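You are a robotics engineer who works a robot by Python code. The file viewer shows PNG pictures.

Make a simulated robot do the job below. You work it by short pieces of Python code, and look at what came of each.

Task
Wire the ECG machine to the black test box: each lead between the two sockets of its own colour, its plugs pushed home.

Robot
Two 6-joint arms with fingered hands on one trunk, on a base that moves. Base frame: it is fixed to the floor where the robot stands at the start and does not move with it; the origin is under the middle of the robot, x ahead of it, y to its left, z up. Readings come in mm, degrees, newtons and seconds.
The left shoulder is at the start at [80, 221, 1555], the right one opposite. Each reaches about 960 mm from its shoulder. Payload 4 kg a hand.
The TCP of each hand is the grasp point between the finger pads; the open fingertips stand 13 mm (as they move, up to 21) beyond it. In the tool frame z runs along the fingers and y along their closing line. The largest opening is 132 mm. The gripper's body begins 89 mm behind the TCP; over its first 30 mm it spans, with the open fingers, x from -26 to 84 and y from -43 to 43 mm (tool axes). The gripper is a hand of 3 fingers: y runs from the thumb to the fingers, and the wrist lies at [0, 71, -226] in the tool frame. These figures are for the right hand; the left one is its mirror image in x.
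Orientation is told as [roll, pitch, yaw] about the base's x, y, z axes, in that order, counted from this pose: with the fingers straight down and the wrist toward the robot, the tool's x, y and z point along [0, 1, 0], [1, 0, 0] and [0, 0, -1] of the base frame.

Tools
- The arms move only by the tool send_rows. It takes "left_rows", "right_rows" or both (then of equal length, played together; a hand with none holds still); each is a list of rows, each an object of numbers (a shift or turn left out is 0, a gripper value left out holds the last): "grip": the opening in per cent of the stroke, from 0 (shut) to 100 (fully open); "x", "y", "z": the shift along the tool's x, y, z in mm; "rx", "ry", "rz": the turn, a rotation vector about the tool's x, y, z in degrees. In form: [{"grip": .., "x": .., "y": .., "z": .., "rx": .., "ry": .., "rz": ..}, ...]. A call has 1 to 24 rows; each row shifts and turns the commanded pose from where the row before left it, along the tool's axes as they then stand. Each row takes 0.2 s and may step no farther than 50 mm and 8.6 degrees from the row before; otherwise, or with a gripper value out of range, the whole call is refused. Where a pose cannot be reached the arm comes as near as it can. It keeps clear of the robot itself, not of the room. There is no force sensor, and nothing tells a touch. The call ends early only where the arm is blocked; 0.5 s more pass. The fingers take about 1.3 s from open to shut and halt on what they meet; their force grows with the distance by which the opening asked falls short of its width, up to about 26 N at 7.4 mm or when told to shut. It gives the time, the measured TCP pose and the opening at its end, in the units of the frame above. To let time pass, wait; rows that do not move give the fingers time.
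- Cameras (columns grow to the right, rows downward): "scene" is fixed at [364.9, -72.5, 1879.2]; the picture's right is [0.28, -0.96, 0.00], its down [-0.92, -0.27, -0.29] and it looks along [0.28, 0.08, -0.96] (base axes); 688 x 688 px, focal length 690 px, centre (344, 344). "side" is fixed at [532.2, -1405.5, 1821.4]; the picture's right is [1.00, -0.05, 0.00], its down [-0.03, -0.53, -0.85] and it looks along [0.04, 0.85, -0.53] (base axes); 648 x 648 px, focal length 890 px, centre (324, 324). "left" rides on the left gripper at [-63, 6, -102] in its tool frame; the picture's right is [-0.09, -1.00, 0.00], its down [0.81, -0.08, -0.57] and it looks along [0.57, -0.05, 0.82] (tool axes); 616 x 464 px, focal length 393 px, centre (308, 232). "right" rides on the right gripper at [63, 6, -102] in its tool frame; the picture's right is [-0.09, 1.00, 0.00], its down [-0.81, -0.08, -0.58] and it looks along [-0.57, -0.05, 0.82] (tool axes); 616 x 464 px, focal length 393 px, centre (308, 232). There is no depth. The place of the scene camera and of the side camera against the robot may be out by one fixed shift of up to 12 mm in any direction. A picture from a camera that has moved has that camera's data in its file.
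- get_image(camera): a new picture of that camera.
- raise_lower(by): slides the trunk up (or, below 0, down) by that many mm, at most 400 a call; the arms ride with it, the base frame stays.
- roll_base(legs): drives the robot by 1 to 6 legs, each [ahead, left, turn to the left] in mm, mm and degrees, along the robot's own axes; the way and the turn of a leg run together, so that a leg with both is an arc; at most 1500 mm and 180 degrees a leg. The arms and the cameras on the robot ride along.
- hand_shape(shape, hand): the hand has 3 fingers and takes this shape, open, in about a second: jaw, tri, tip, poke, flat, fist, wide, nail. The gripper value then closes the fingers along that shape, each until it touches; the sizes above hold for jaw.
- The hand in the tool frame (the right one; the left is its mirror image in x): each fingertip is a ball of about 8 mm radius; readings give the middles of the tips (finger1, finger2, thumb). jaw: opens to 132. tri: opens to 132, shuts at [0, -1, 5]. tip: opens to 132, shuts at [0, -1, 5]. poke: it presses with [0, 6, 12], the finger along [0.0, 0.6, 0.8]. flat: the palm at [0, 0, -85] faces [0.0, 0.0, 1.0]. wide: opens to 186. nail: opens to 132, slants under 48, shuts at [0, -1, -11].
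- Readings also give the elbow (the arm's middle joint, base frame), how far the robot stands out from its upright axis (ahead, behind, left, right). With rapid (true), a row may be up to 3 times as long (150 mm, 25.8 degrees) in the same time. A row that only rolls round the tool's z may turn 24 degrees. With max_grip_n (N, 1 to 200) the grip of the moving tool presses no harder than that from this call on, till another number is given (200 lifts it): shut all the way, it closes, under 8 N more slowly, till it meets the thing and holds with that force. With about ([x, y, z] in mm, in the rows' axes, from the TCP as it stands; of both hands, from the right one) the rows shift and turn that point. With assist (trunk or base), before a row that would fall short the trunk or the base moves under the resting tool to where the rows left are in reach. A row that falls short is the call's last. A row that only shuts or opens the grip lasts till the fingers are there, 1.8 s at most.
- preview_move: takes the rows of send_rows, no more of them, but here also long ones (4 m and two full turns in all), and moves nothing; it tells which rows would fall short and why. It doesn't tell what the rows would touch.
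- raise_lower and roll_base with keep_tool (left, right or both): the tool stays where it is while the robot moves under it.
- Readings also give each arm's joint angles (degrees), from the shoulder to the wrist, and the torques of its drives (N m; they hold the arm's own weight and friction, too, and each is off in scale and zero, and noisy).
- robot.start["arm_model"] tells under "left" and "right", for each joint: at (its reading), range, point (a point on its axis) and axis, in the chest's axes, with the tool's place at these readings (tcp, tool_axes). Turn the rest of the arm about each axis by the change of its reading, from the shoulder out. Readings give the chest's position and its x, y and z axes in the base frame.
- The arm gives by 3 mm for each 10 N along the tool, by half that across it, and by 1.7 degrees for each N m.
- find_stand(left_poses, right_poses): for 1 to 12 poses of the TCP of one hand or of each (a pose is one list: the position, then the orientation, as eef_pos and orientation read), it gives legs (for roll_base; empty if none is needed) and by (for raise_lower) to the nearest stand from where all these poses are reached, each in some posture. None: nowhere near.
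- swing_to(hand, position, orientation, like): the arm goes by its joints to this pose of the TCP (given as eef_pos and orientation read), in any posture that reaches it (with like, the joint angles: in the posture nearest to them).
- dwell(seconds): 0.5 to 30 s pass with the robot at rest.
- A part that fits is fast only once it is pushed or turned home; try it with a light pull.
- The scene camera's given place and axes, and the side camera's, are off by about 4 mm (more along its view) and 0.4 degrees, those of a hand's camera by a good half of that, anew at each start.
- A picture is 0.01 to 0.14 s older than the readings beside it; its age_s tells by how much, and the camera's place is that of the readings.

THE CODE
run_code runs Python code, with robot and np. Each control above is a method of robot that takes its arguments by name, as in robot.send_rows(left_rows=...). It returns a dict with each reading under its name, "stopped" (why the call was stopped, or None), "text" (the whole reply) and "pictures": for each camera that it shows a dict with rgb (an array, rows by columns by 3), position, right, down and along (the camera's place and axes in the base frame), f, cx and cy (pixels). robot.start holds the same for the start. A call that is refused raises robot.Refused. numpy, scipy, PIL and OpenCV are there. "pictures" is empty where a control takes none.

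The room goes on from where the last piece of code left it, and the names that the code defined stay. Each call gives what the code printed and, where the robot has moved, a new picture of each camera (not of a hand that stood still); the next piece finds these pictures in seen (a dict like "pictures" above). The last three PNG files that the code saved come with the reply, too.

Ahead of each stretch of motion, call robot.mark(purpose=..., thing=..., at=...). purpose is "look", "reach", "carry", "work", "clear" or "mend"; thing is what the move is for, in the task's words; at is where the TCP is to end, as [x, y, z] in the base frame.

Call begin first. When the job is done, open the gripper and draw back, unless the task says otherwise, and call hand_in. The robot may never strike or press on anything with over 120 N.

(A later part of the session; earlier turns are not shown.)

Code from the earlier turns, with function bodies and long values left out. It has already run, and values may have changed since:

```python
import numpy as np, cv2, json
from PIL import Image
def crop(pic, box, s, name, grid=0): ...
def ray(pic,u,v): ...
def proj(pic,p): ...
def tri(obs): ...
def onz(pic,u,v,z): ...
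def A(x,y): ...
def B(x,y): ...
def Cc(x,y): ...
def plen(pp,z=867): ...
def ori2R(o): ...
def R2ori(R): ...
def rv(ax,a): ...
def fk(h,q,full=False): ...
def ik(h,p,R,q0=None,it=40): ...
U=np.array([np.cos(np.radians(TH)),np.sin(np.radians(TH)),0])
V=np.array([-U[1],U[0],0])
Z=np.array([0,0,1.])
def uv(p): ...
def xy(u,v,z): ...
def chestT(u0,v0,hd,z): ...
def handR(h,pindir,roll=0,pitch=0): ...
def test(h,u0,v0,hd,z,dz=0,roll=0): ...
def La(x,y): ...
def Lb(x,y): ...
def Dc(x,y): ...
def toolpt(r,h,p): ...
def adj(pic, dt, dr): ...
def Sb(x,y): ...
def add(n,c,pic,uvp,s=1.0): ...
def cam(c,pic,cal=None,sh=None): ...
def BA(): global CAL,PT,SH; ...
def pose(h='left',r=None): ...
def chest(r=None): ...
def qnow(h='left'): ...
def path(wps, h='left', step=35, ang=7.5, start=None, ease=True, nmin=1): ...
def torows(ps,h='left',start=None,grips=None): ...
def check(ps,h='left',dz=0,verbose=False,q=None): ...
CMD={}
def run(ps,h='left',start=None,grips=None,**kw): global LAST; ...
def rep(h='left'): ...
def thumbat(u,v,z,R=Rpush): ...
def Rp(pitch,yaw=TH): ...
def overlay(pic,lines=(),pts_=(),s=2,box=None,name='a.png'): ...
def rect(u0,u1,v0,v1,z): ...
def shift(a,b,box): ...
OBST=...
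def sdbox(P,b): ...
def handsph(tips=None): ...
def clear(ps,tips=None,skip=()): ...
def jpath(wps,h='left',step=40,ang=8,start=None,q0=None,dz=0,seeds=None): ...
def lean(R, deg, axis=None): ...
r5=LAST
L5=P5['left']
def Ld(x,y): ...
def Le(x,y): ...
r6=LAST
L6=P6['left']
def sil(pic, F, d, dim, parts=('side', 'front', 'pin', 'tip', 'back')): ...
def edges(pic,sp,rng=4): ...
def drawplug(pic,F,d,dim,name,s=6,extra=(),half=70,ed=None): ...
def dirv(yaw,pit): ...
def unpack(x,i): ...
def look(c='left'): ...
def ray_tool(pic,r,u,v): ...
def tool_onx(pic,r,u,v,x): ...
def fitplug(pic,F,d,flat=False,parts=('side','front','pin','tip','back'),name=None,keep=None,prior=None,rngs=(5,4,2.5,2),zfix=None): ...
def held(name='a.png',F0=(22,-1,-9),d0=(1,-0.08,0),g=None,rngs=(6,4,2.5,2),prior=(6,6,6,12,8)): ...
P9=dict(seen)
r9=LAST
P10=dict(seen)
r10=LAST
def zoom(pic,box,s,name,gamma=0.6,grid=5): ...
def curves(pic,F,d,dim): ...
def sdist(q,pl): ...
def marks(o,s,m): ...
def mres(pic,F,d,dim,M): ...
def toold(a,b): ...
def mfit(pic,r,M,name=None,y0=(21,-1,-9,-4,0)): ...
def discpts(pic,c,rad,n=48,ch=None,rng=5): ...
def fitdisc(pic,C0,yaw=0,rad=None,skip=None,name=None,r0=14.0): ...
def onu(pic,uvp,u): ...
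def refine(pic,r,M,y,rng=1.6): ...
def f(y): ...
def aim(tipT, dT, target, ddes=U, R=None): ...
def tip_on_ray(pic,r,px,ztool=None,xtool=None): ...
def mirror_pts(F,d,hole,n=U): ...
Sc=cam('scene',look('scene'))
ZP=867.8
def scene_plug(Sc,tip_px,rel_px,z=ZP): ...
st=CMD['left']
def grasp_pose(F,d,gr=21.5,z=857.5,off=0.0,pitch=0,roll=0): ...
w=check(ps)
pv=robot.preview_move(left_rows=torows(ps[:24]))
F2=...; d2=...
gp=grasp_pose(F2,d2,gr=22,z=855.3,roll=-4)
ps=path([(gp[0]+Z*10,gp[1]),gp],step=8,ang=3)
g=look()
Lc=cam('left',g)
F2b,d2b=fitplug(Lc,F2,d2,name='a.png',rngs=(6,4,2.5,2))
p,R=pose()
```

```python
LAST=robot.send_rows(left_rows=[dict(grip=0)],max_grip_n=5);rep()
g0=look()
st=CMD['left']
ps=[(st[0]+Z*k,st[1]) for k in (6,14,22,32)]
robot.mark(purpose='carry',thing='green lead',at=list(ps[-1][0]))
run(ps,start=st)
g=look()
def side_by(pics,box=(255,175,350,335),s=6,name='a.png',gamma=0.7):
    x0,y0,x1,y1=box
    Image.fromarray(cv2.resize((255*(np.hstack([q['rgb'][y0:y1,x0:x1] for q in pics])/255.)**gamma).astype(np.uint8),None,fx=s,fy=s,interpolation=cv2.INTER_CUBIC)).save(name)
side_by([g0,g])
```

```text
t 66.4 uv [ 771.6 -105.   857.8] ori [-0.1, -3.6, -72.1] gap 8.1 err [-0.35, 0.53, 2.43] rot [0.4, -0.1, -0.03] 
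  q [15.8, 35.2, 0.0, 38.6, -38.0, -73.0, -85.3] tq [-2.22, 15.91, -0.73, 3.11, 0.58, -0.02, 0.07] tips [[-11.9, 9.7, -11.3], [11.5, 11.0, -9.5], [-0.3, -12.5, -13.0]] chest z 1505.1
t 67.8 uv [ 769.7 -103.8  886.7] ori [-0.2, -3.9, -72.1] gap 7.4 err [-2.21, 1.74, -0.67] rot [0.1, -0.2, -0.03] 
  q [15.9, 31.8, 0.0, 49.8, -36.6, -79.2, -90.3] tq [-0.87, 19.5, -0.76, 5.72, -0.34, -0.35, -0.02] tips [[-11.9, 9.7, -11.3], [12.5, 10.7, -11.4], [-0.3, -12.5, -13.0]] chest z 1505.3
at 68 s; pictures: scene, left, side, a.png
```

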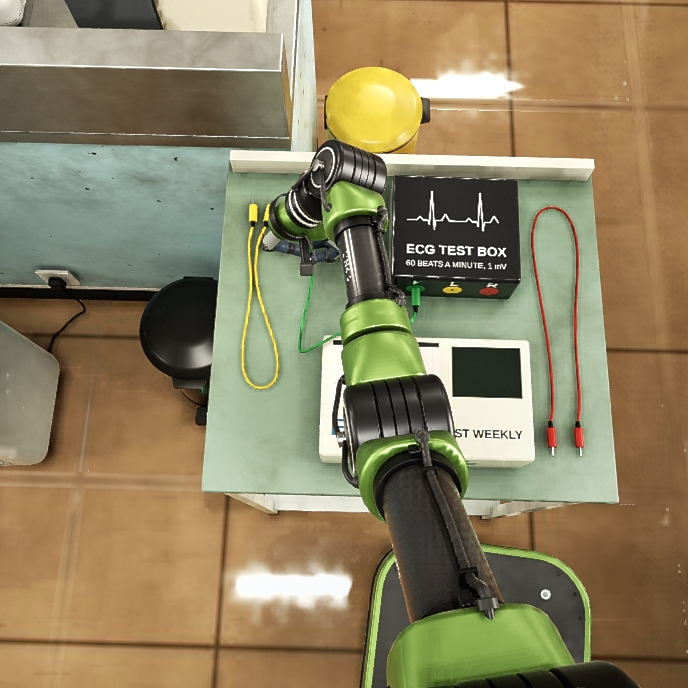

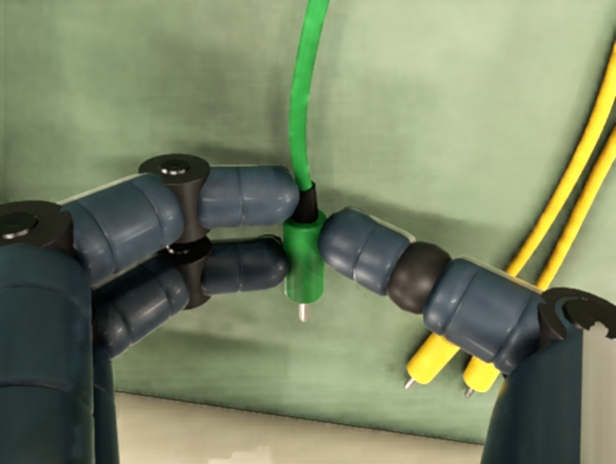

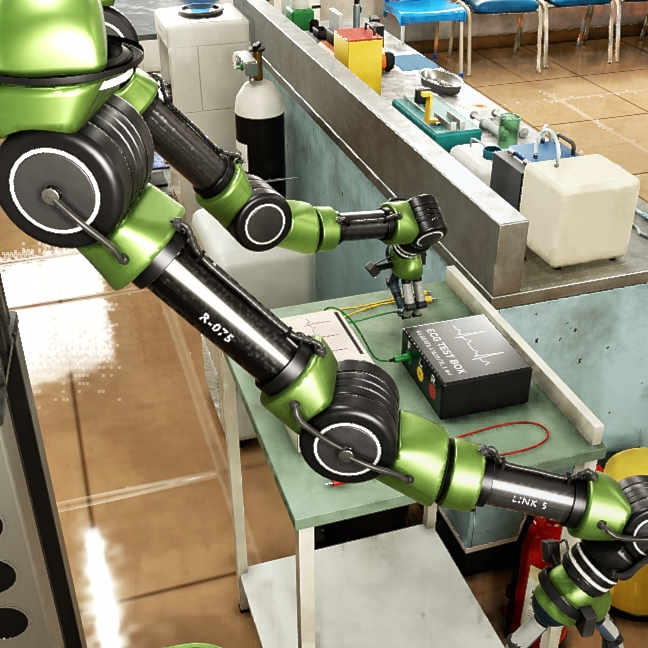

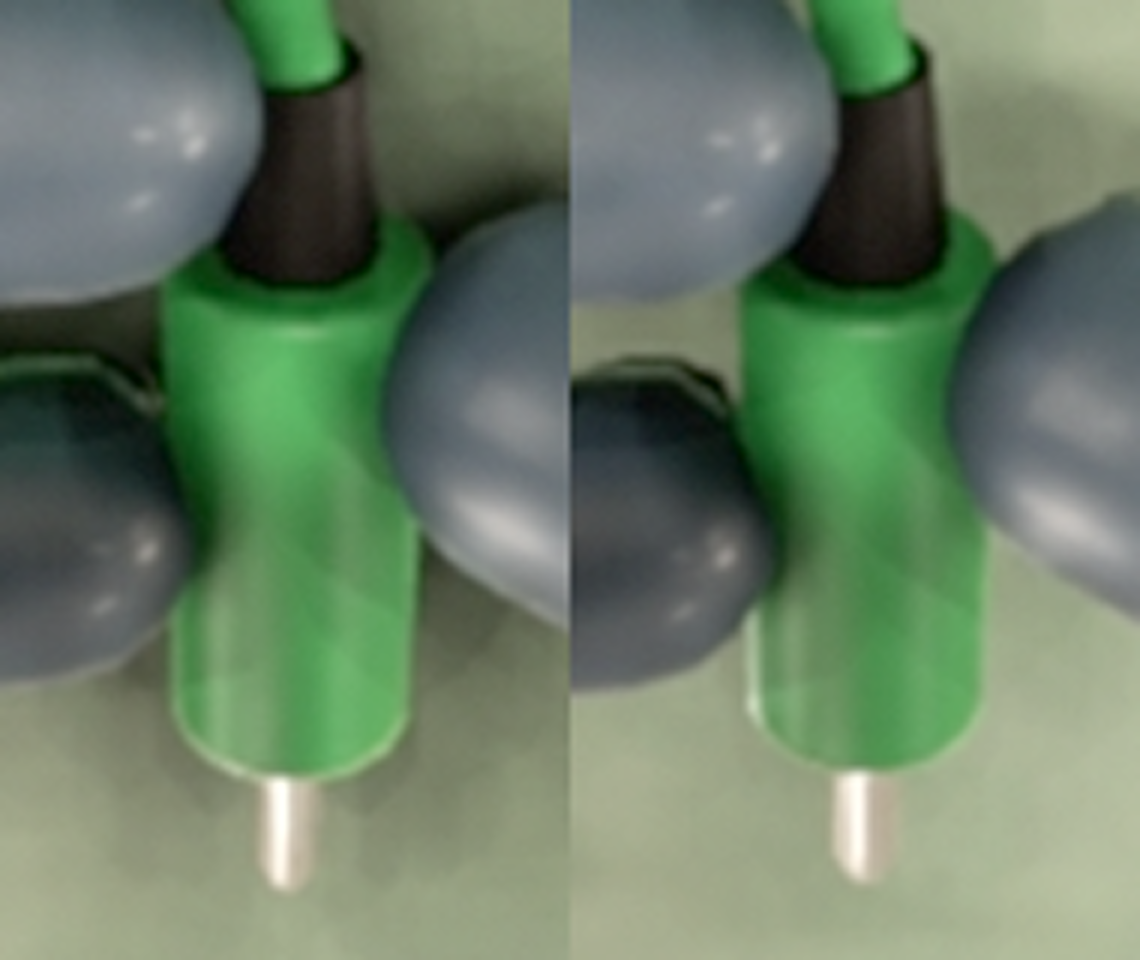

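```python
def handsph(tips=None):
    tips=LAST['left_fingertips'] if tips is None else tips
    s=[]
    for i,t in enumerate(tips):
        t=np.array(t,float);sg=1 if i<2 else -1;o=abs(t[1])-11
        dip=t+([0,20.5,-10.5] if i<2 else [0,-15,-14]);pip=np.array([t[0],sg*((48 if i<2 else 52)+0.8*o),-47]);b=np.array([t[0],sg*30,-90])
        for a,c,ra,rc in[(t,dip,8,10),(dip,pip,10,11.5),(pip,b,11.5,12)]:
            for k in np.linspace(0,1,4): s.append([*(a*(1-k)+c*k),ra*(1-k)+rc*k])
    for y in(-20,0,20): s.append([0,y,-112,27])
    s+= [[-68,6,-106,19],[-45,6,-115,14],[0,5,-135,48],[0,35,-180,42],[0,71,-226,60],[48,0,-120,14]]
    return np.array(s)
OBST['box']=(709,877,-419,-231,860,941)
robot.mark(purpose='carry',thing='green lead',at=list(xy(408,-340,915)))
LAST=robot.send_rows(left_rows=[dict(grip=0)],max_grip_n=14)
LAST=robot.raise_lower(by=76);rep()
wps=[(xy(690,-135,1000),handR('left',-5,-4,4)),(xy(560,-225,1020),handR('left',-25,-4,6)),(xy(445,-335,1010),handR('left',-45,-4,5)),(xy(412,-345,960),handR('left',-35,-4,3)),(xy(408,-341,920),handR('left',-15,-4,2))]
ps=jpath(wps,step=30,ang=7)
w=check(ps);clear(ps)
check([(xy(408,-338,890),handR('left',-4,-4,2)),(xy(440,-338,890),handR('left',-4,-4,2))],q=w[2],verbose=True)
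pv=robot.preview_move(left_rows=torows(ps[:24]));print(pv['text'])
if 'would fall short' not in pv['text']:
    run(ps)
    crop(look('scene'),(300,270,560,540),4,'a.png',20)
```

```text
t 69.8 uv [ 770.  -104.3  962.7] ori [-0.2, -3.9, -72.0] gap 7.0 err [-1.92, 1.25, 75.33] rot [0.1, -0.19, -0.13] 
  q [15.9, 31.8, 0.0, 49.9, -36.6, -79.3, -90.4] tq [-1.31, 19.2, -0.56, 5.95, -0.4, -0.35, -0.01] tips [[-12.4, 9.4, -10.7], [12.5, 10.7, -11.4], [0.0, -12.2, -13.3]] chest z 1579.9
check: rows 20 margin 17.8 max joint step 13.0 err 0.0 end q [-32.5 -24.3 108.4 -33.7 -97.2 -66.2]
clear {'ecg': (25.3, 19, [0.0, -53.0, -47.0]), 'box': (97.4, 3, [12.0, 31.0, -22.0]), 'rail': (160.8, 0, [12.0, 11.0, -11.0]), 'table': (63.4, 19, [0.0, -12.0, -13.0])}
[ 408. -338.  890.] [-30.9 -22.  101.7 -30.9 -98.5 -55.9] 0.0 16.5
[ 440. -338.  890.] [-26.5 -18.1  99.  -32.3 -97.2 -60.2] 0.0 17.8
check: rows 2 margin 16.5 max joint step 10.3 err 0.0 end q [-26.5 -18.1  99.  -32.3 -97.2 -60.2]
every row is in reach
left fingertips at the last pose, as now bent (base frame): [[467.0, -235.0, 929.0], [491.0, -236.0, 930.0], [479.0, -214.0, 930.0]]
t 74.4 uv [ 408.  -338.9  918.6] ori [2.3, -3.9, -90.5] gap 6.4 err [-0.05, 2.12, -1.4] rot [0.1, 0.29, 0.1] 
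  q [-32.5, -24.8, 0.0, 108.6, -33.9, -96.6, -65.9] tq [-0.73, 1.29, -0.53, 5.26, -0.19, -0.62, 0.08] tips [[-12.2, 8.4, -12.0], [12.5, 10.7, -11.4], [0.0, -12.2, -13.3]] chest z 1580.5
at 74 s; pictures: scene, right, left, side, a.png
```

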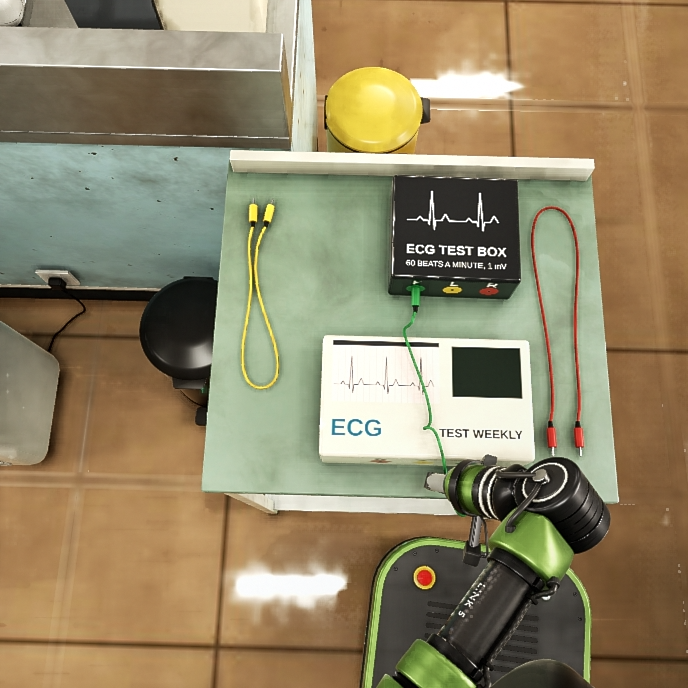

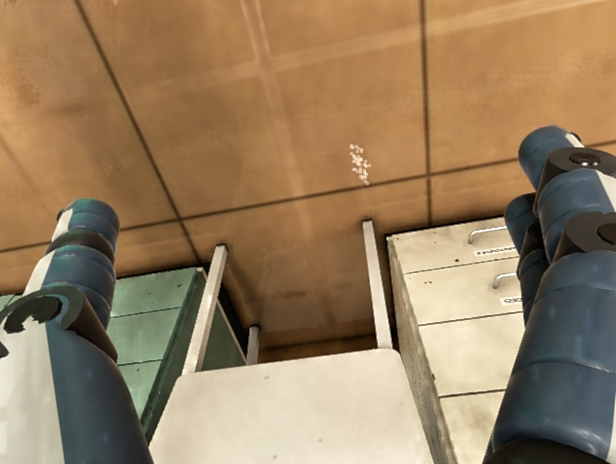

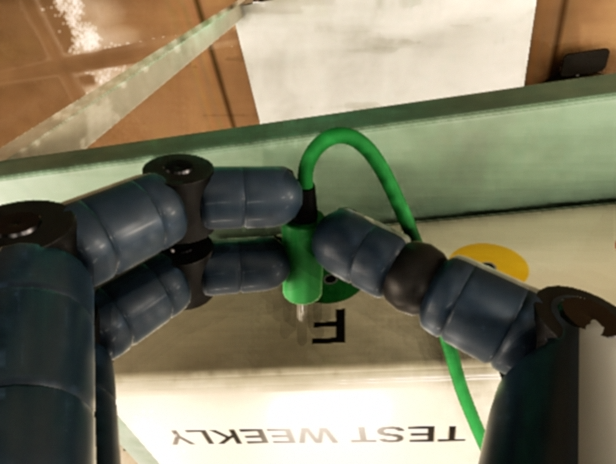

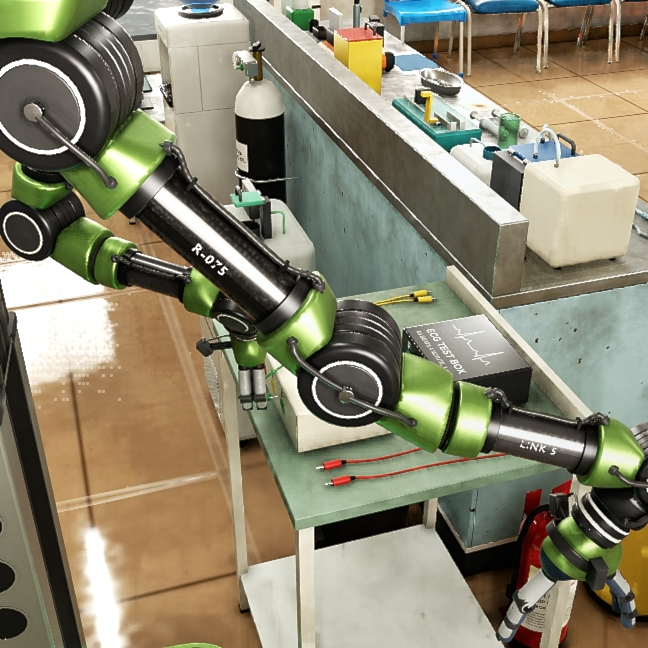

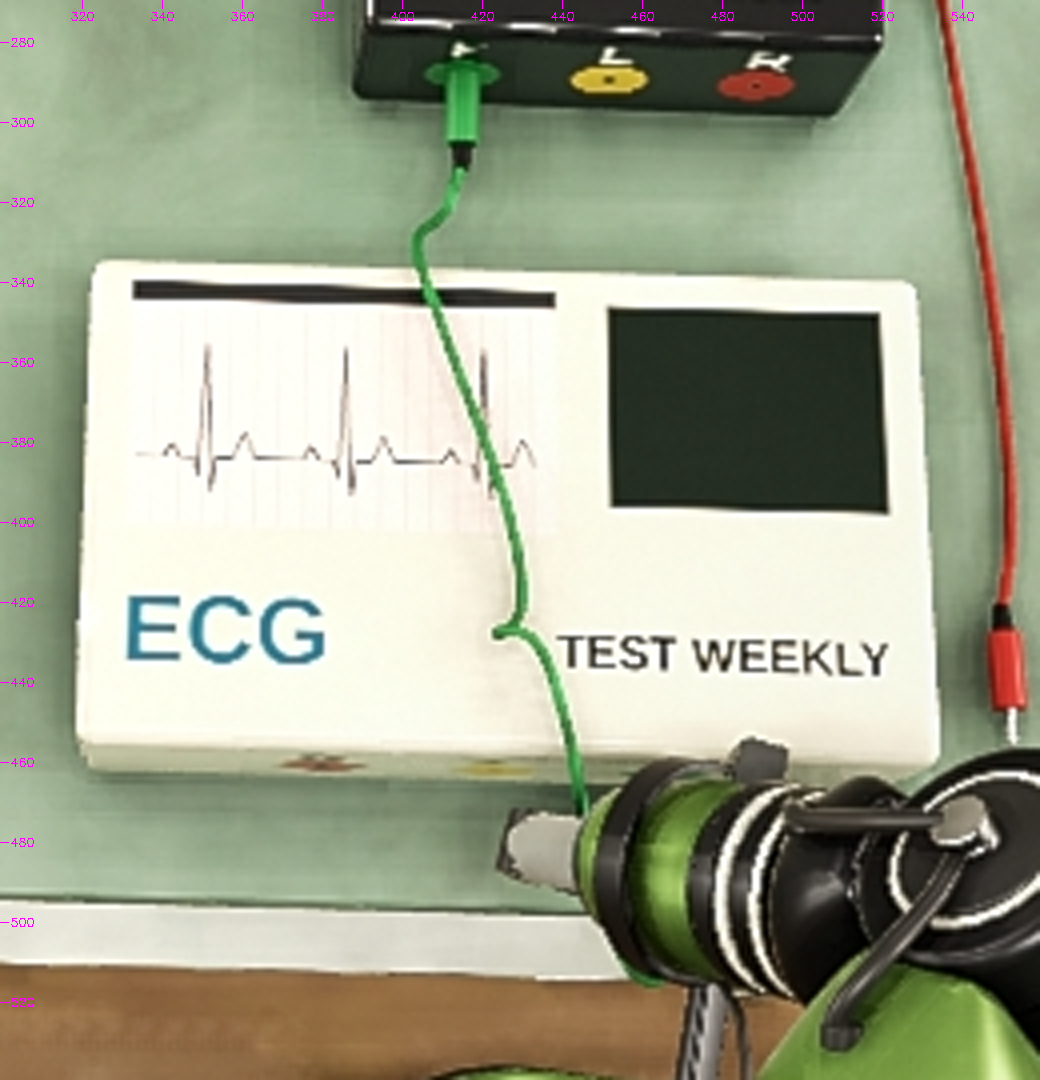

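```python
P12=dict(seen);r12=LAST;g=P12['left']
zoom(g,(270,195,370,350),8,'a.png',gamma=0.7)
zoom(g,(440,235,540,295),8,'b.png',gamma=1)
```

```text
at 74 s; pictures: a.png, b.png
```

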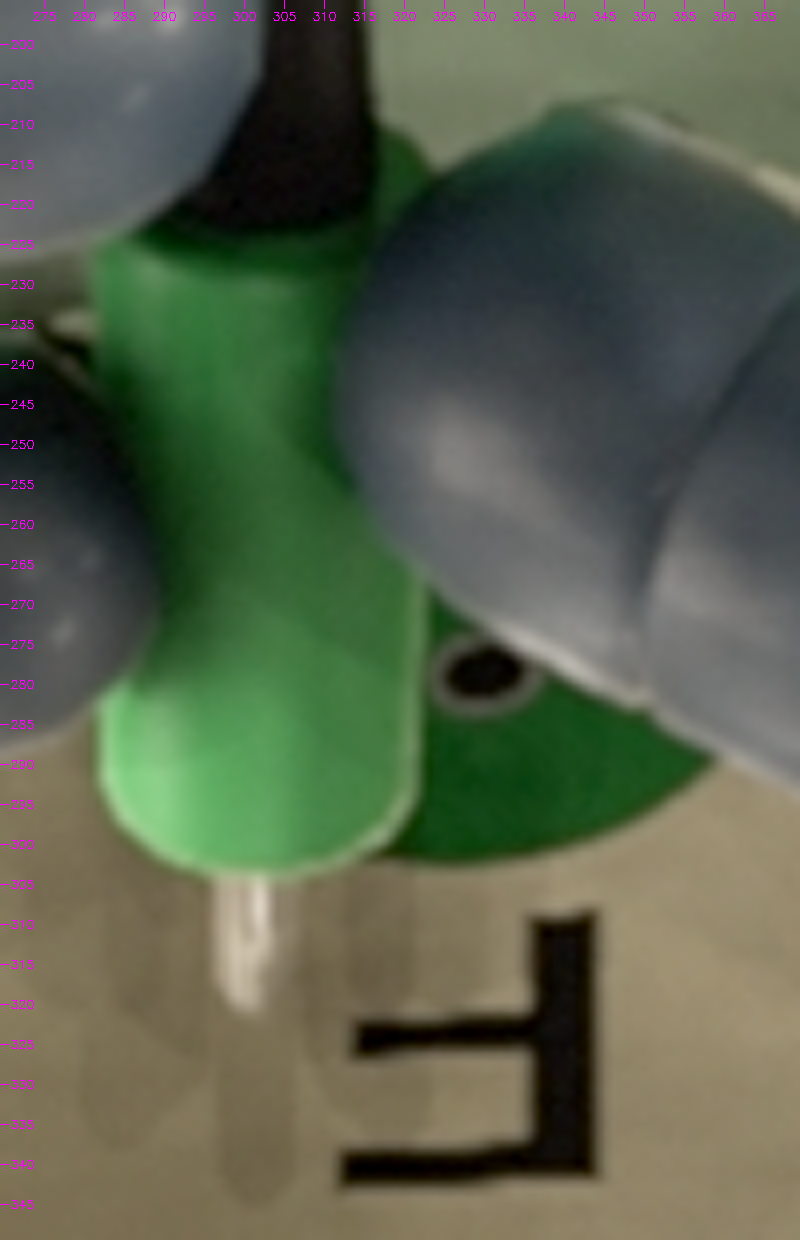

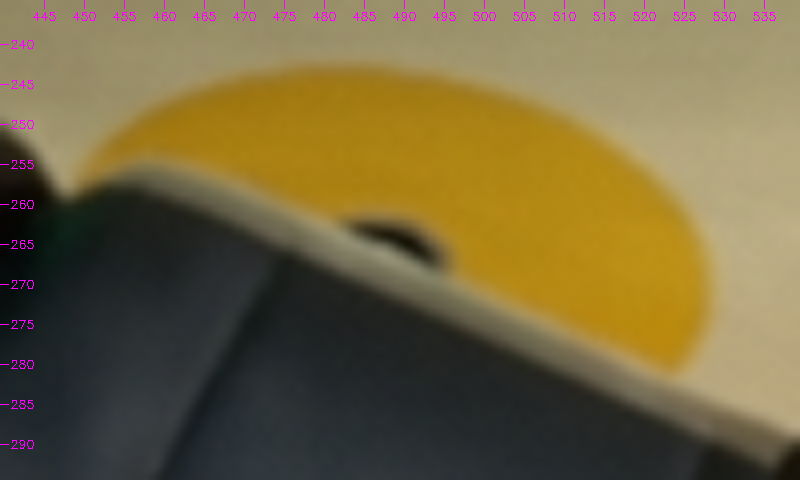

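```python
DM=dict(rb=6.23,lb=28.2,lp=13.55,rp=1.6,rr=3.27,lr=10)
M12=marks((270,195),8,dict(L=[(92,260),(98,330),(100,740)],R=[(428,600),(421,760)],front=[(125,830),(180,868),(260,878),(340,860),(395,822)],back=[(385,127),(420,152)],rel=[(272,238)],pL=[(214,900),(214,970)],tip=[(250,1016)]))
y12=mfit(g,r12,M12)
Lc=cam('left',g)
HG=onu(Lc,(270+484/8-0.5,195+674/8-0.5),453.5);HY=onu(Lc,(488,266.3),453.5);print(uv(HG),uv(HY))
dT=toold(*y12[3:]);tipT=y12[:3]+DM['lp']*dT;print(tipT)
tg=aim(tipT,dT,HG-7*U)
p,R=pose()
ps=path([tg],step=8,ang=4);check(ps);clear(ps)
robot.mark(purpose='carry',thing='green lead',at=list(ps[-1][0]))
run(ps)
g=look();zoom(g,(255,195,355,375),7,'a.png',gamma=0.7)
crop(look('scene'),(380,270,520,540),4,'b.png',20)
p,R=pose();print('tip pred',uv(p+R@tipT),'hole px pred',proj(cam('left',g),HG))
```

```text
front(tool) yaw pitchdown [25.  -1.3 -7.9 -3.7  0.6] +- [0.3 0.  0.3 0.2 0.4] rms 0.33 | tip uv [ 445.6 -346.1  927.7] dir yaw -11.2 up 1.4
[ 453.5 -338.   900.2] [ 453.5 -277.4  899.8]
[38.5 -2.2 -7.7]
check: rows 5 margin 15.9 max joint step 2.2 err 0.0 end q [-29.7 -21.1 101.4 -30.6 -99.1 -57.6]
clear {'ecg': (24.8, 0, [0.0, -53.0, -47.0]), 'box': (250.2, 4, [48.0, 0.0, -120.0]), 'rail': (464.6, 4, [48.0, 0.0, -120.0]), 'table': (35.4, 4, [12.0, 11.0, -11.0])}
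t 76.5 uv [ 406.6 -339.   890.5] ori [0.8, -4.1, -79.2] gap 6.5 err [-1.4, -0.8, -1.57] rot [0.04, -0.07, 0.05] 
  q [-30.8, -21.7, 0.0, 101.9, -30.4, -99.7, -56.8] tq [-1.46, 0.69, -0.67, 4.57, -0.06, -0.53, 0.02] tips [[-12.2, 8.4, -12.0], [12.5, 10.7, -11.4], [-0.2, -12.1, -14.2]] chest z 1580.5
tip pred [ 445.1 -338.8  898.6] hole px pred [301.4 340.2]
at 76 s; pictures: scene, left, side, a.png, b.png
```

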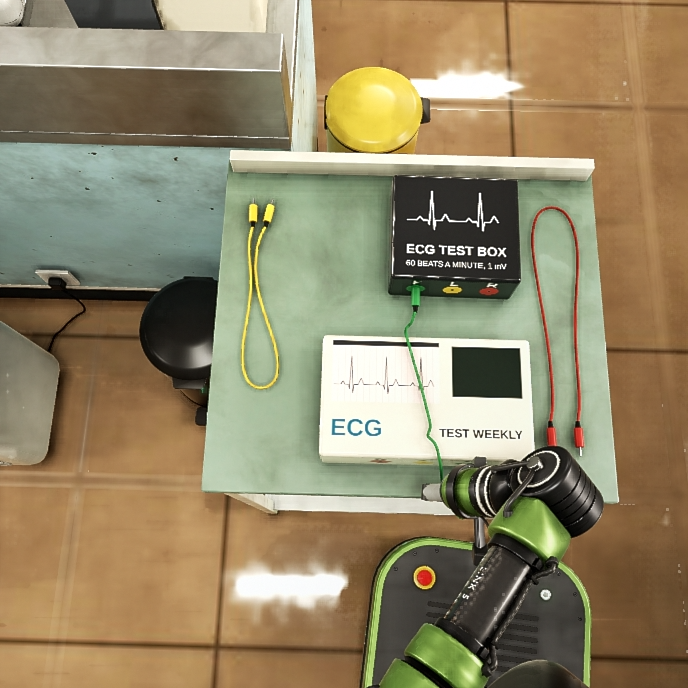

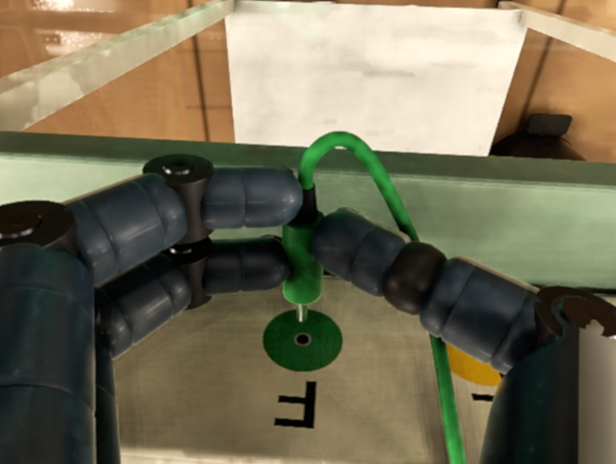

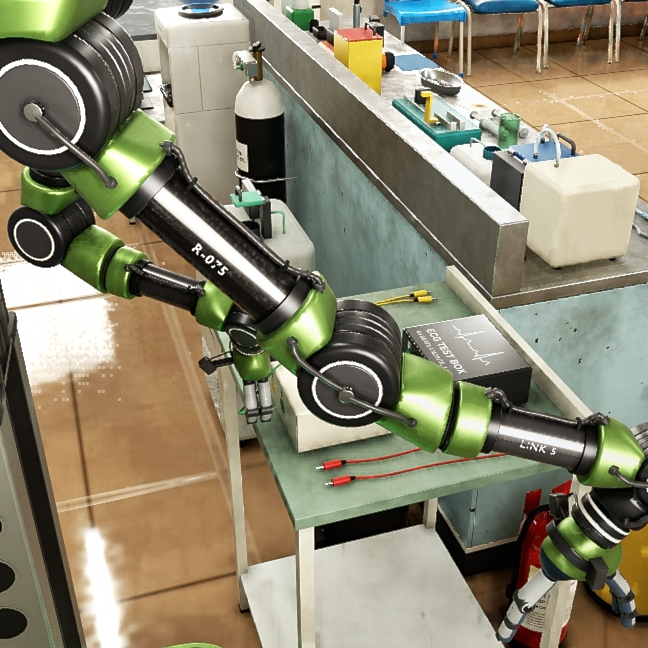

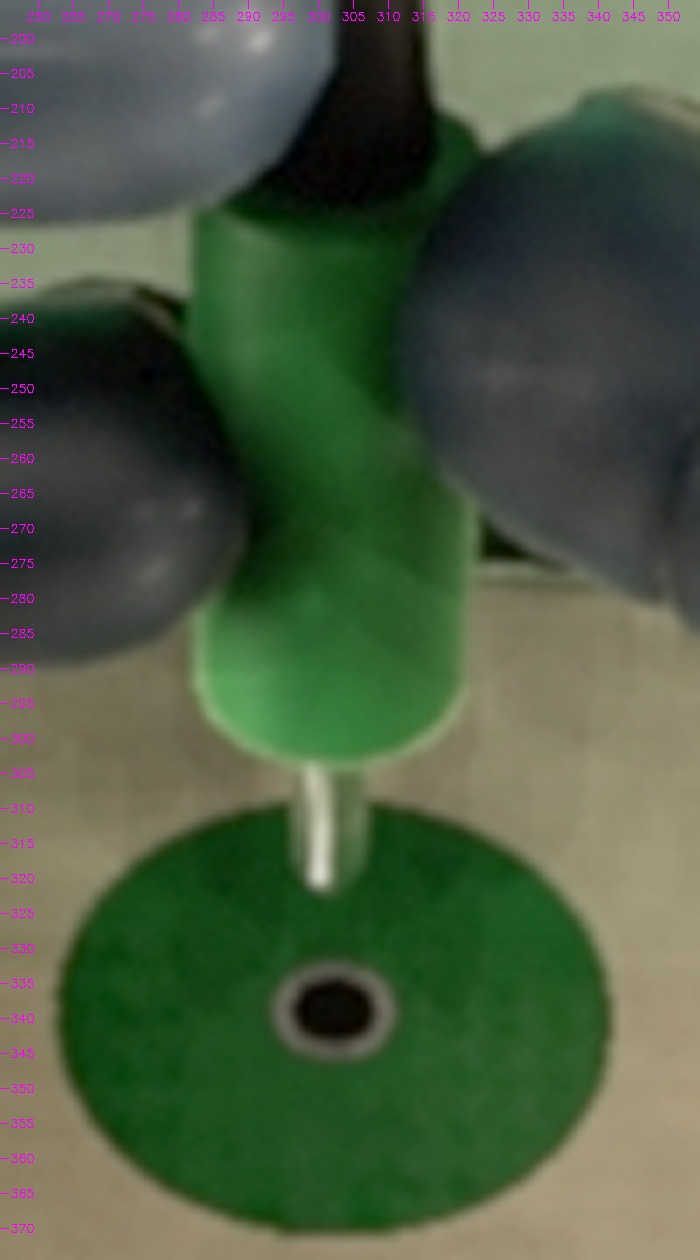

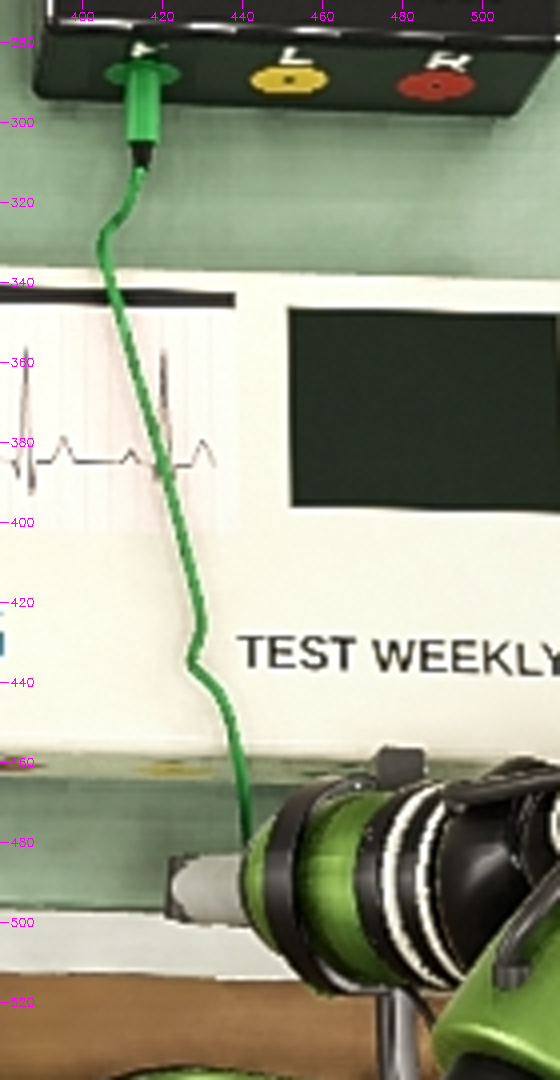

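```python
P13=dict(seen);r13=LAST
def avg(c='left',n=6):
    gs=[look(c) for _ in range(n)];q=dict(gs[0]);q['rgb']=np.mean([a['rgb'].astype(float) for a in gs],0);return q
ga=avg()
def enh(pic,box,s,name,ref=None,pts_=(),k=2.2):
    x0,y0,x1,y1=box;im=pic['rgb'][y0:y1,x0:x1].astype(float)
    rx0,ry0,rx1,ry1=ref if ref else box;rr=pic['rgb'][ry0:ry1,rx0:rx1].reshape(-1,3).astype(float)
    im=(im-rr.mean(0))/(rr.std(0)*k*2+1e-6)*255+128
    c=cv2.resize(np.clip(im,0,255).astype(np.uint8),None,fx=s,fy=s,interpolation=cv2.INTER_CUBIC).copy()
    for q,col in pts_: cv2.circle(c,(int((q[0]-x0+.5)*s),int((q[1]-y0+.5)*s)),2,col,-1)
    for x in range((x0//5+1)*5,x1,5): cv2.putText(c,str(x),(int((x-x0+.5)*s)-12,12),cv2.FONT_HERSHEY_SIMPLEX,0.4,(255,255,0),1)
    for y in range((y0//5+1)*5,y1,5): cv2.putText(c,str(y),(0,int((y-y0+.5)*s)+4),cv2.FONT_HERSHEY_SIMPLEX,0.4,(255,255,0),1)
    Image.fromarray(c).save(name)
enh(ga,(260,295,345,385),11,'a.png',ref=(280,347,325,364),k=3.5)
M13=marks((255,195),7,dict(L=[(192,230),(192,300),(193,660)],R=[(479,530),(469,660)],front=[(213,730),(265,762),(335,772),(400,760),(450,725)],back=[(445,118),(472,140)],rel=[(338,210)],pL=[(291,820),(291,850)],pR=[(369,820),(367,850)],tip=[(328,896)]))
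y13=mfit(g,r13,M13)
hp=(255+333/7-0.5,195+1011/7-0.5);Lc=cam('left',g);H=onu(Lc,hp,453.5);print(hp,uv(H))
yd=fitdisc(g,H,rad=13.91,skip=lambda q:abs(q[0]-301)<9 and q[1]<320)
Dc_=cam('side',avg('side',3));p,R=pose();Dc_['rgb']=Dc_['rgb'].astype(np.uint8)
overlay(Dc_,[],[p+R@tipT,H]+[p+R@np.array(t) for t in LAST['left_fingertips']],s=20,box=(240,385,295,430),name='b.png')
```

```text
front(tool) yaw pitchdown [23.9 -1.7 -9.  -3.7 -0.4] +- [0.3 0.1 0.3 0.2 0.4] rms 0.46 | tip uv [ 443.9 -338.3  899.9] dir yaw -0.1 up 1.0
(302.07142857142856, 338.92857142857144) [ 453.5 -337.8  899.6]
disc [452.13, -337.68, 900.02, -0.29, 13.91] rms 0.91 centre px [302.4 337.3]
at 76 s; pictures: a.png, b.png
```

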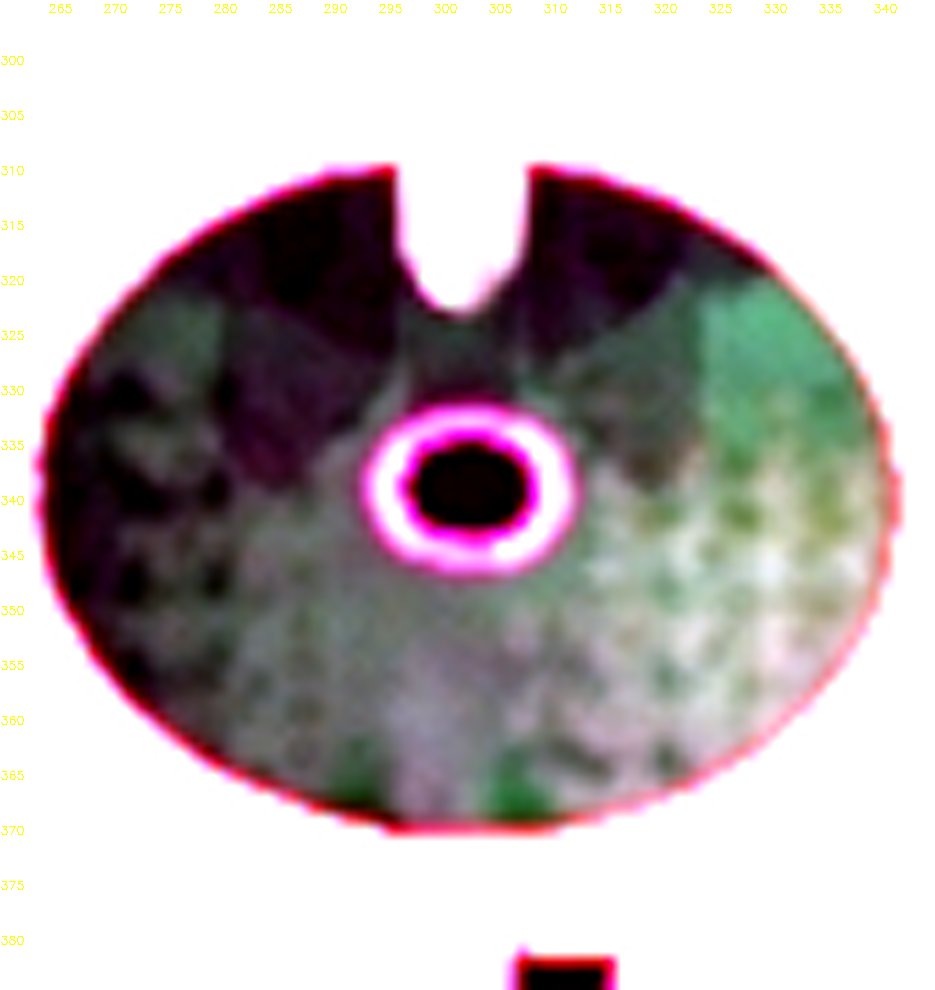

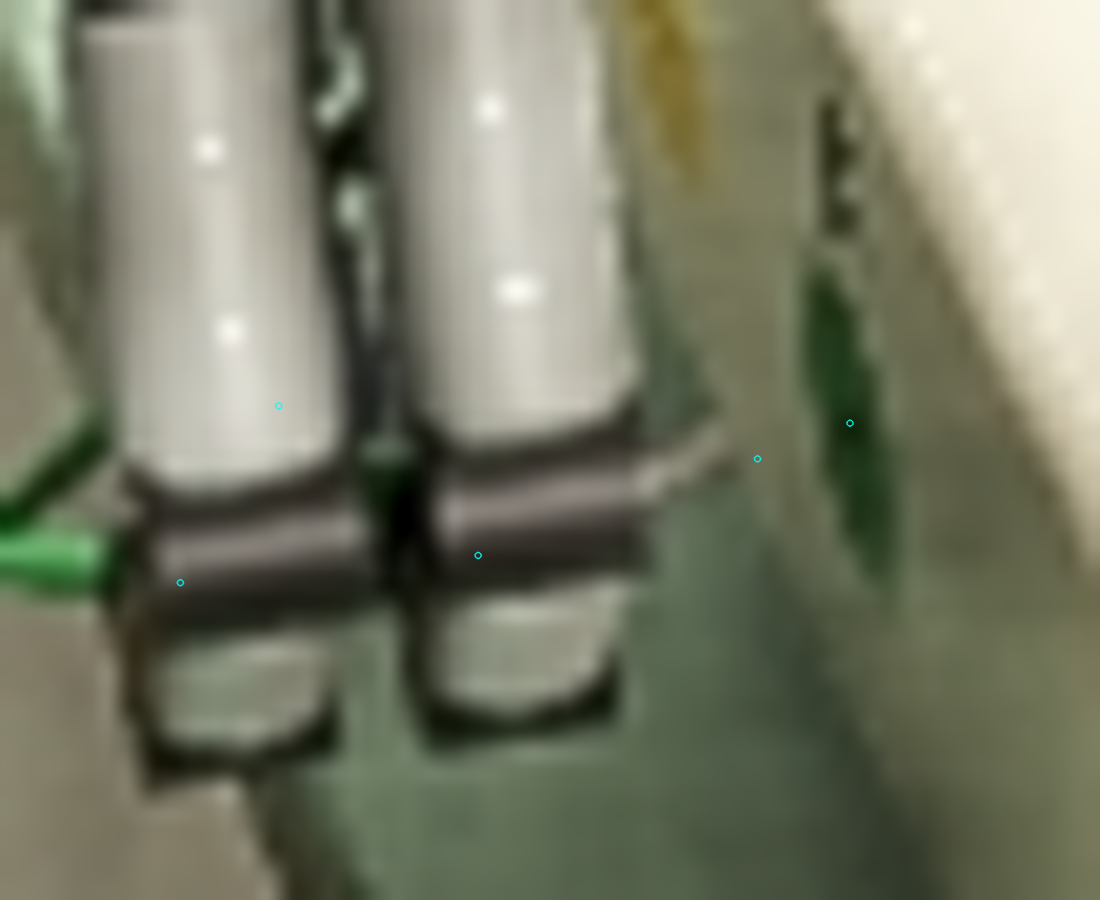

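```python
p,R=pose()
ps=[(p+xy(3.5,0.3,0.3),R),(p+xy(6.5,0.4,0.5),R)]
robot.mark(purpose='work',thing='green lead',at=list(p+xy(22,0,0)))
run(ps)
ga=avg();g=look();zoom(g,(260,285,345,365),11,'a.png',gamma=0.7)
enh(ga,(260,285,345,365),11,'b.png',ref=(280,337,325,350),k=3.5)
```

```text
t 77.4 uv [ 413.4 -339.   892.2] ori [0.7, -4.1, -79.2] gap 6.4 err [0.32, -0.42, 1.2] rot [-0.0, -0.1, 0.0] 
  q [-29.7, -21.0, 0.0, 101.6, -30.7, -99.5, -57.9] tq [-1.19, 2.18, -0.8, 5.19, -0.34, -0.56, 0.06] tips [[-12.2, 8.4, -12.0], [12.5, 10.7, -11.4], [-0.2, -12.1, -14.2]] chest z 1580.5
at 77 s; pictures: scene, left, side, a.png, b.png
```

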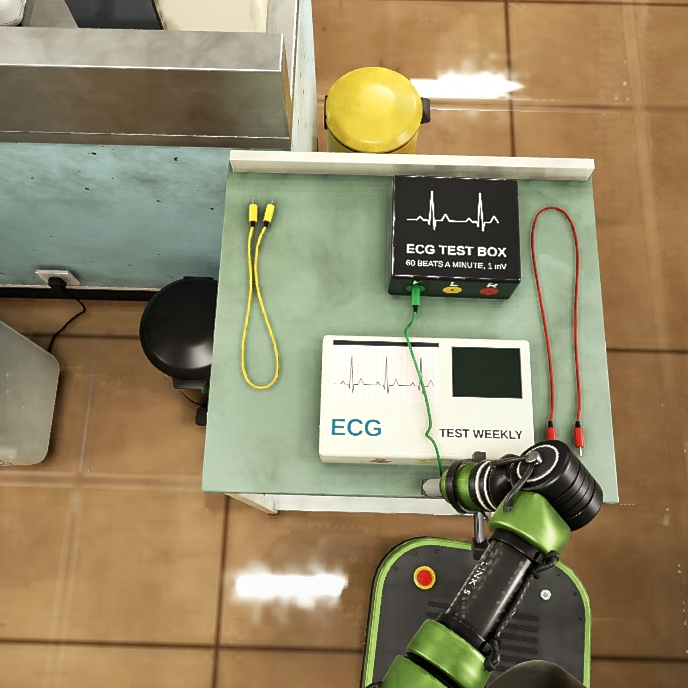

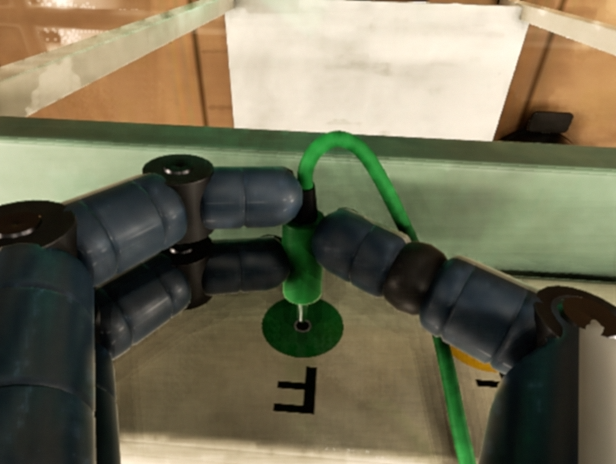

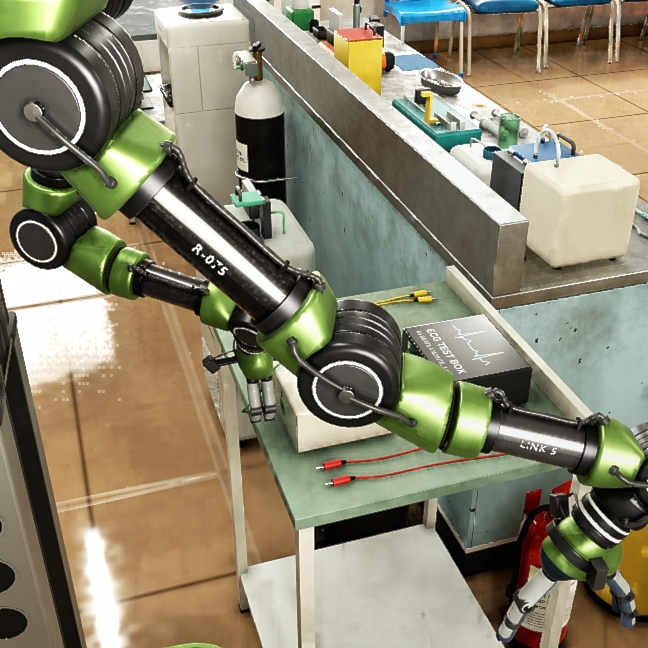

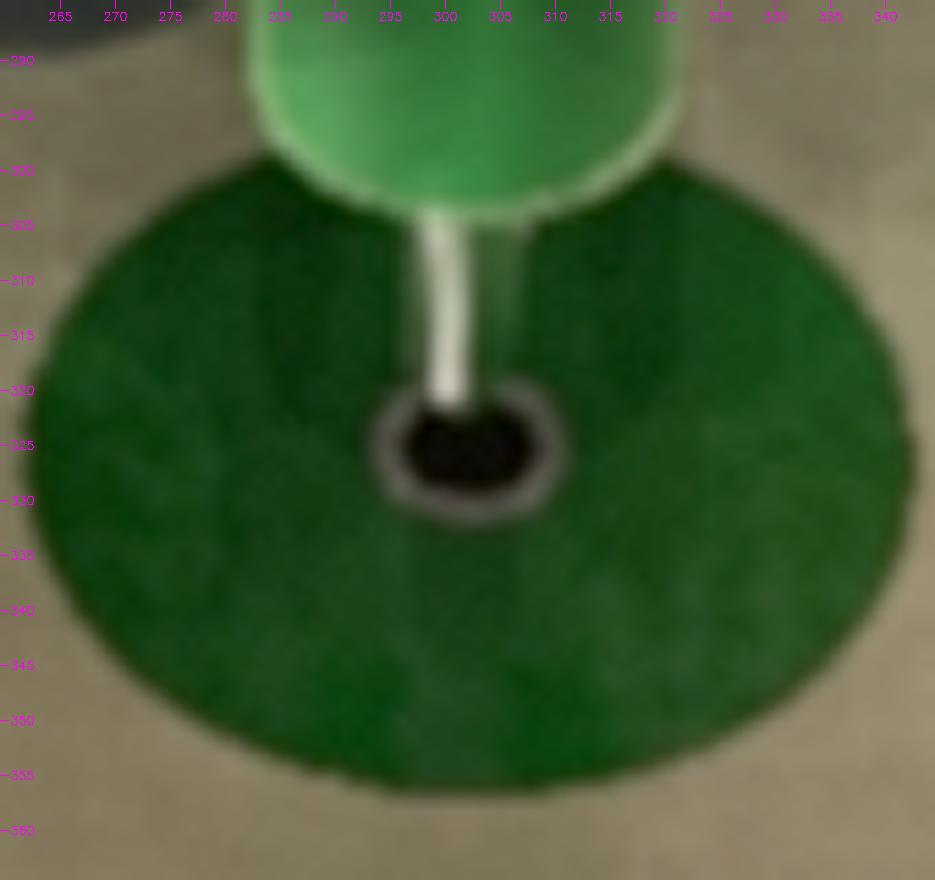

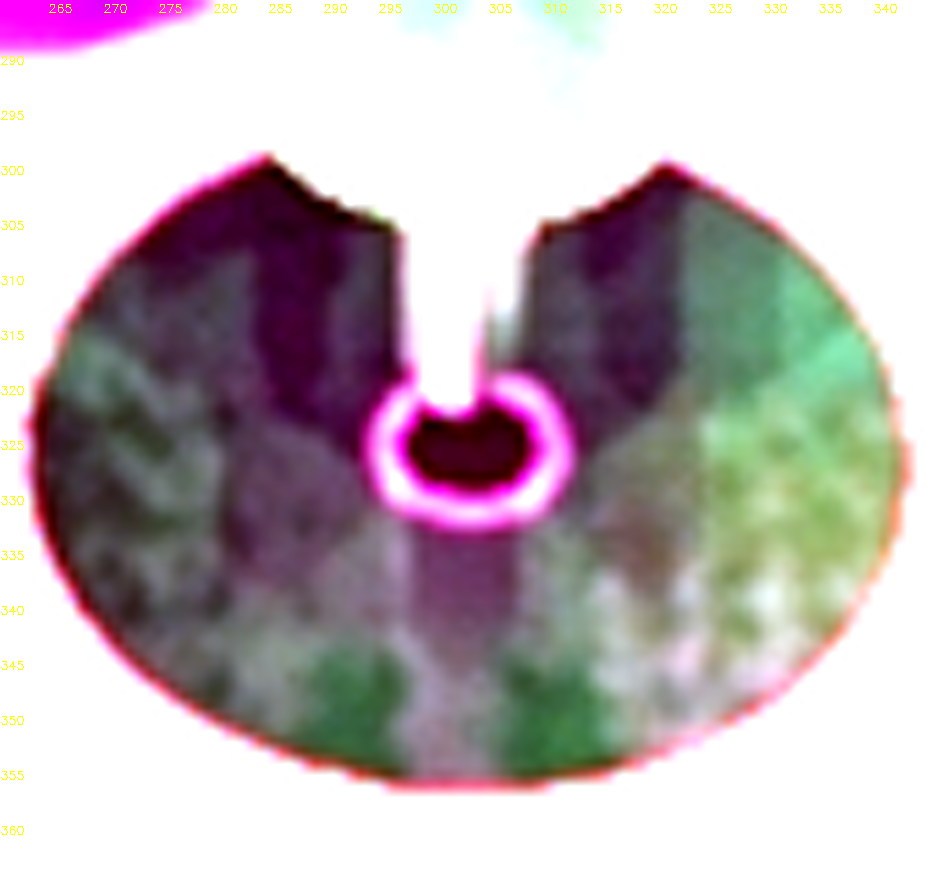

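```python
def refl_solve(g,hp,upanel,cpx,dT,rim_y,n=U):
    Lc=cam('left',g);p,R=pose();H=onu(Lc,hp,upanel);o,dr=ray(Lc,*cpx);best=None
    for cg in np.arange(0.5,14,0.1):
        Cn=o+dr*(upanel-cg-o@U)/(dr@U);d=R@dT;F=Cn-11.95*d;Fm,dm=mirror_pts(F,d,H,n)
        yy=proj(Lc,Fm+2.0*V-5.8*Z)[1]
        if best is None or abs(yy-rim_y)<best[0]: best=(abs(yy-rim_y),cg,uv(H-Cn))
    print('centre gap %.1f'%best[1],'hole minus pin centre',np.round(best[2],2).tolist());return best[2]
dT=toold(*y13[3:])
e=refl_solve(g,(302.2,325.2),453.3,(301.4,318.2),dT,343.5)
Lc=cam('left',g);p,R=pose();cT=y13[:3]+11.95*dT;print('model',uv(onu(Lc,(302.2,325.2),453.3)-(p+R@cT)),proj(Lc,p+R@cT))
```

```text
centre gap 4.2 hole minus pin centre [4.2, 0.3, -0.65]
model [ 4.1  2.8 -2.1] [293.6 321.1]
at 77 s; pictures: none, as the robot has not moved
```

```python
def camtool(pic,r):
    p,R=pose('left',r);return np.round(R.T@(pic['position']-p),1).tolist(),np.round(R.T@pic['along'],3).tolist(),np.round(R.T@pic['right'],3).tolist()
rr=robot.get_image(camera='left');print(rr['text'])
for n,pic,r in [('5',L5,r5),('6',L6,r6),('9',P9['left'],r9),('10',P10['left'],r10),('12',P12['left'],r12),('13',P13['left'],r13),('now',g,LAST),('seen',seen['left'],LAST)]:
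    print(n,camtool(pic,r))
print(LAST['left_eef_pos'],LAST['left_orientation'],y13,cT)
```

```text
taken
5 ([-63.0, 6.7, -101.5], [0.571, -0.052, 0.819], [-0.093, -0.996, 0.002])
6 ([-64.0, 8.5, -101.2], [0.573, -0.053, 0.818], [-0.092, -0.996, 0.0])
9 ([-64.8, 6.7, -101.7], [0.569, -0.057, 0.82], [-0.096, -0.995, -0.003])
10 ([-64.7, 7.2, -100.8], [0.573, -0.054, 0.818], [-0.093, -0.996, -0.001])
12 ([-63.4, 7.9, -101.4], [0.572, -0.053, 0.818], [-0.091, -0.996, -0.001])
13 ([-65.3, 7.8, -103.1], [0.571, -0.054, 0.819], [-0.091, -0.996, -0.002])
now ([-65.0, 5.3, -101.1], [0.572, -0.054, 0.819], [-0.093, -0.996, -0.001])
seen ([-65.0, 5.3, -101.1], [0.572, -0.054, 0.819], [-0.093, -0.996, -0.001])
[485.5, -223.9, 892.2] [0.7, -4.1, -79.2] [23.9 -1.7 -9.  -3.7 -0.4] [35.8 -2.4 -9.1]
at 77 s; pictures: none, as the robot has not moved
```

```python
p,R=pose();st=(p,R)
ps=[(p+xy(k,0.3,-0.6),R) for k in (2,4.5,7)]
run(ps)
g=look();zoom(g,(260,275,345,355),11,'a.png',gamma=0.7)
```

```text
t 78.4 uv [ 418.7 -339.6  892.1] ori [0.8, -4.0, -79.1] gap 6.4 err [-1.67, -0.86, 0.5] rot [0.1, 0.11, -0.1] 
  q [-28.9, -20.1, 0.0, 100.8, -31.0, -99.2, -58.6] tq [-0.5, 4.2, -0.42, 5.48, -0.58, 0.12, 0.17] tips [[-11.2, 9.4, -10.6], [12.5, 10.7, -11.4], [0.0, -12.7, -12.9]] chest z 1580.5
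at 78 s; pictures: scene, left, side, a.png
```

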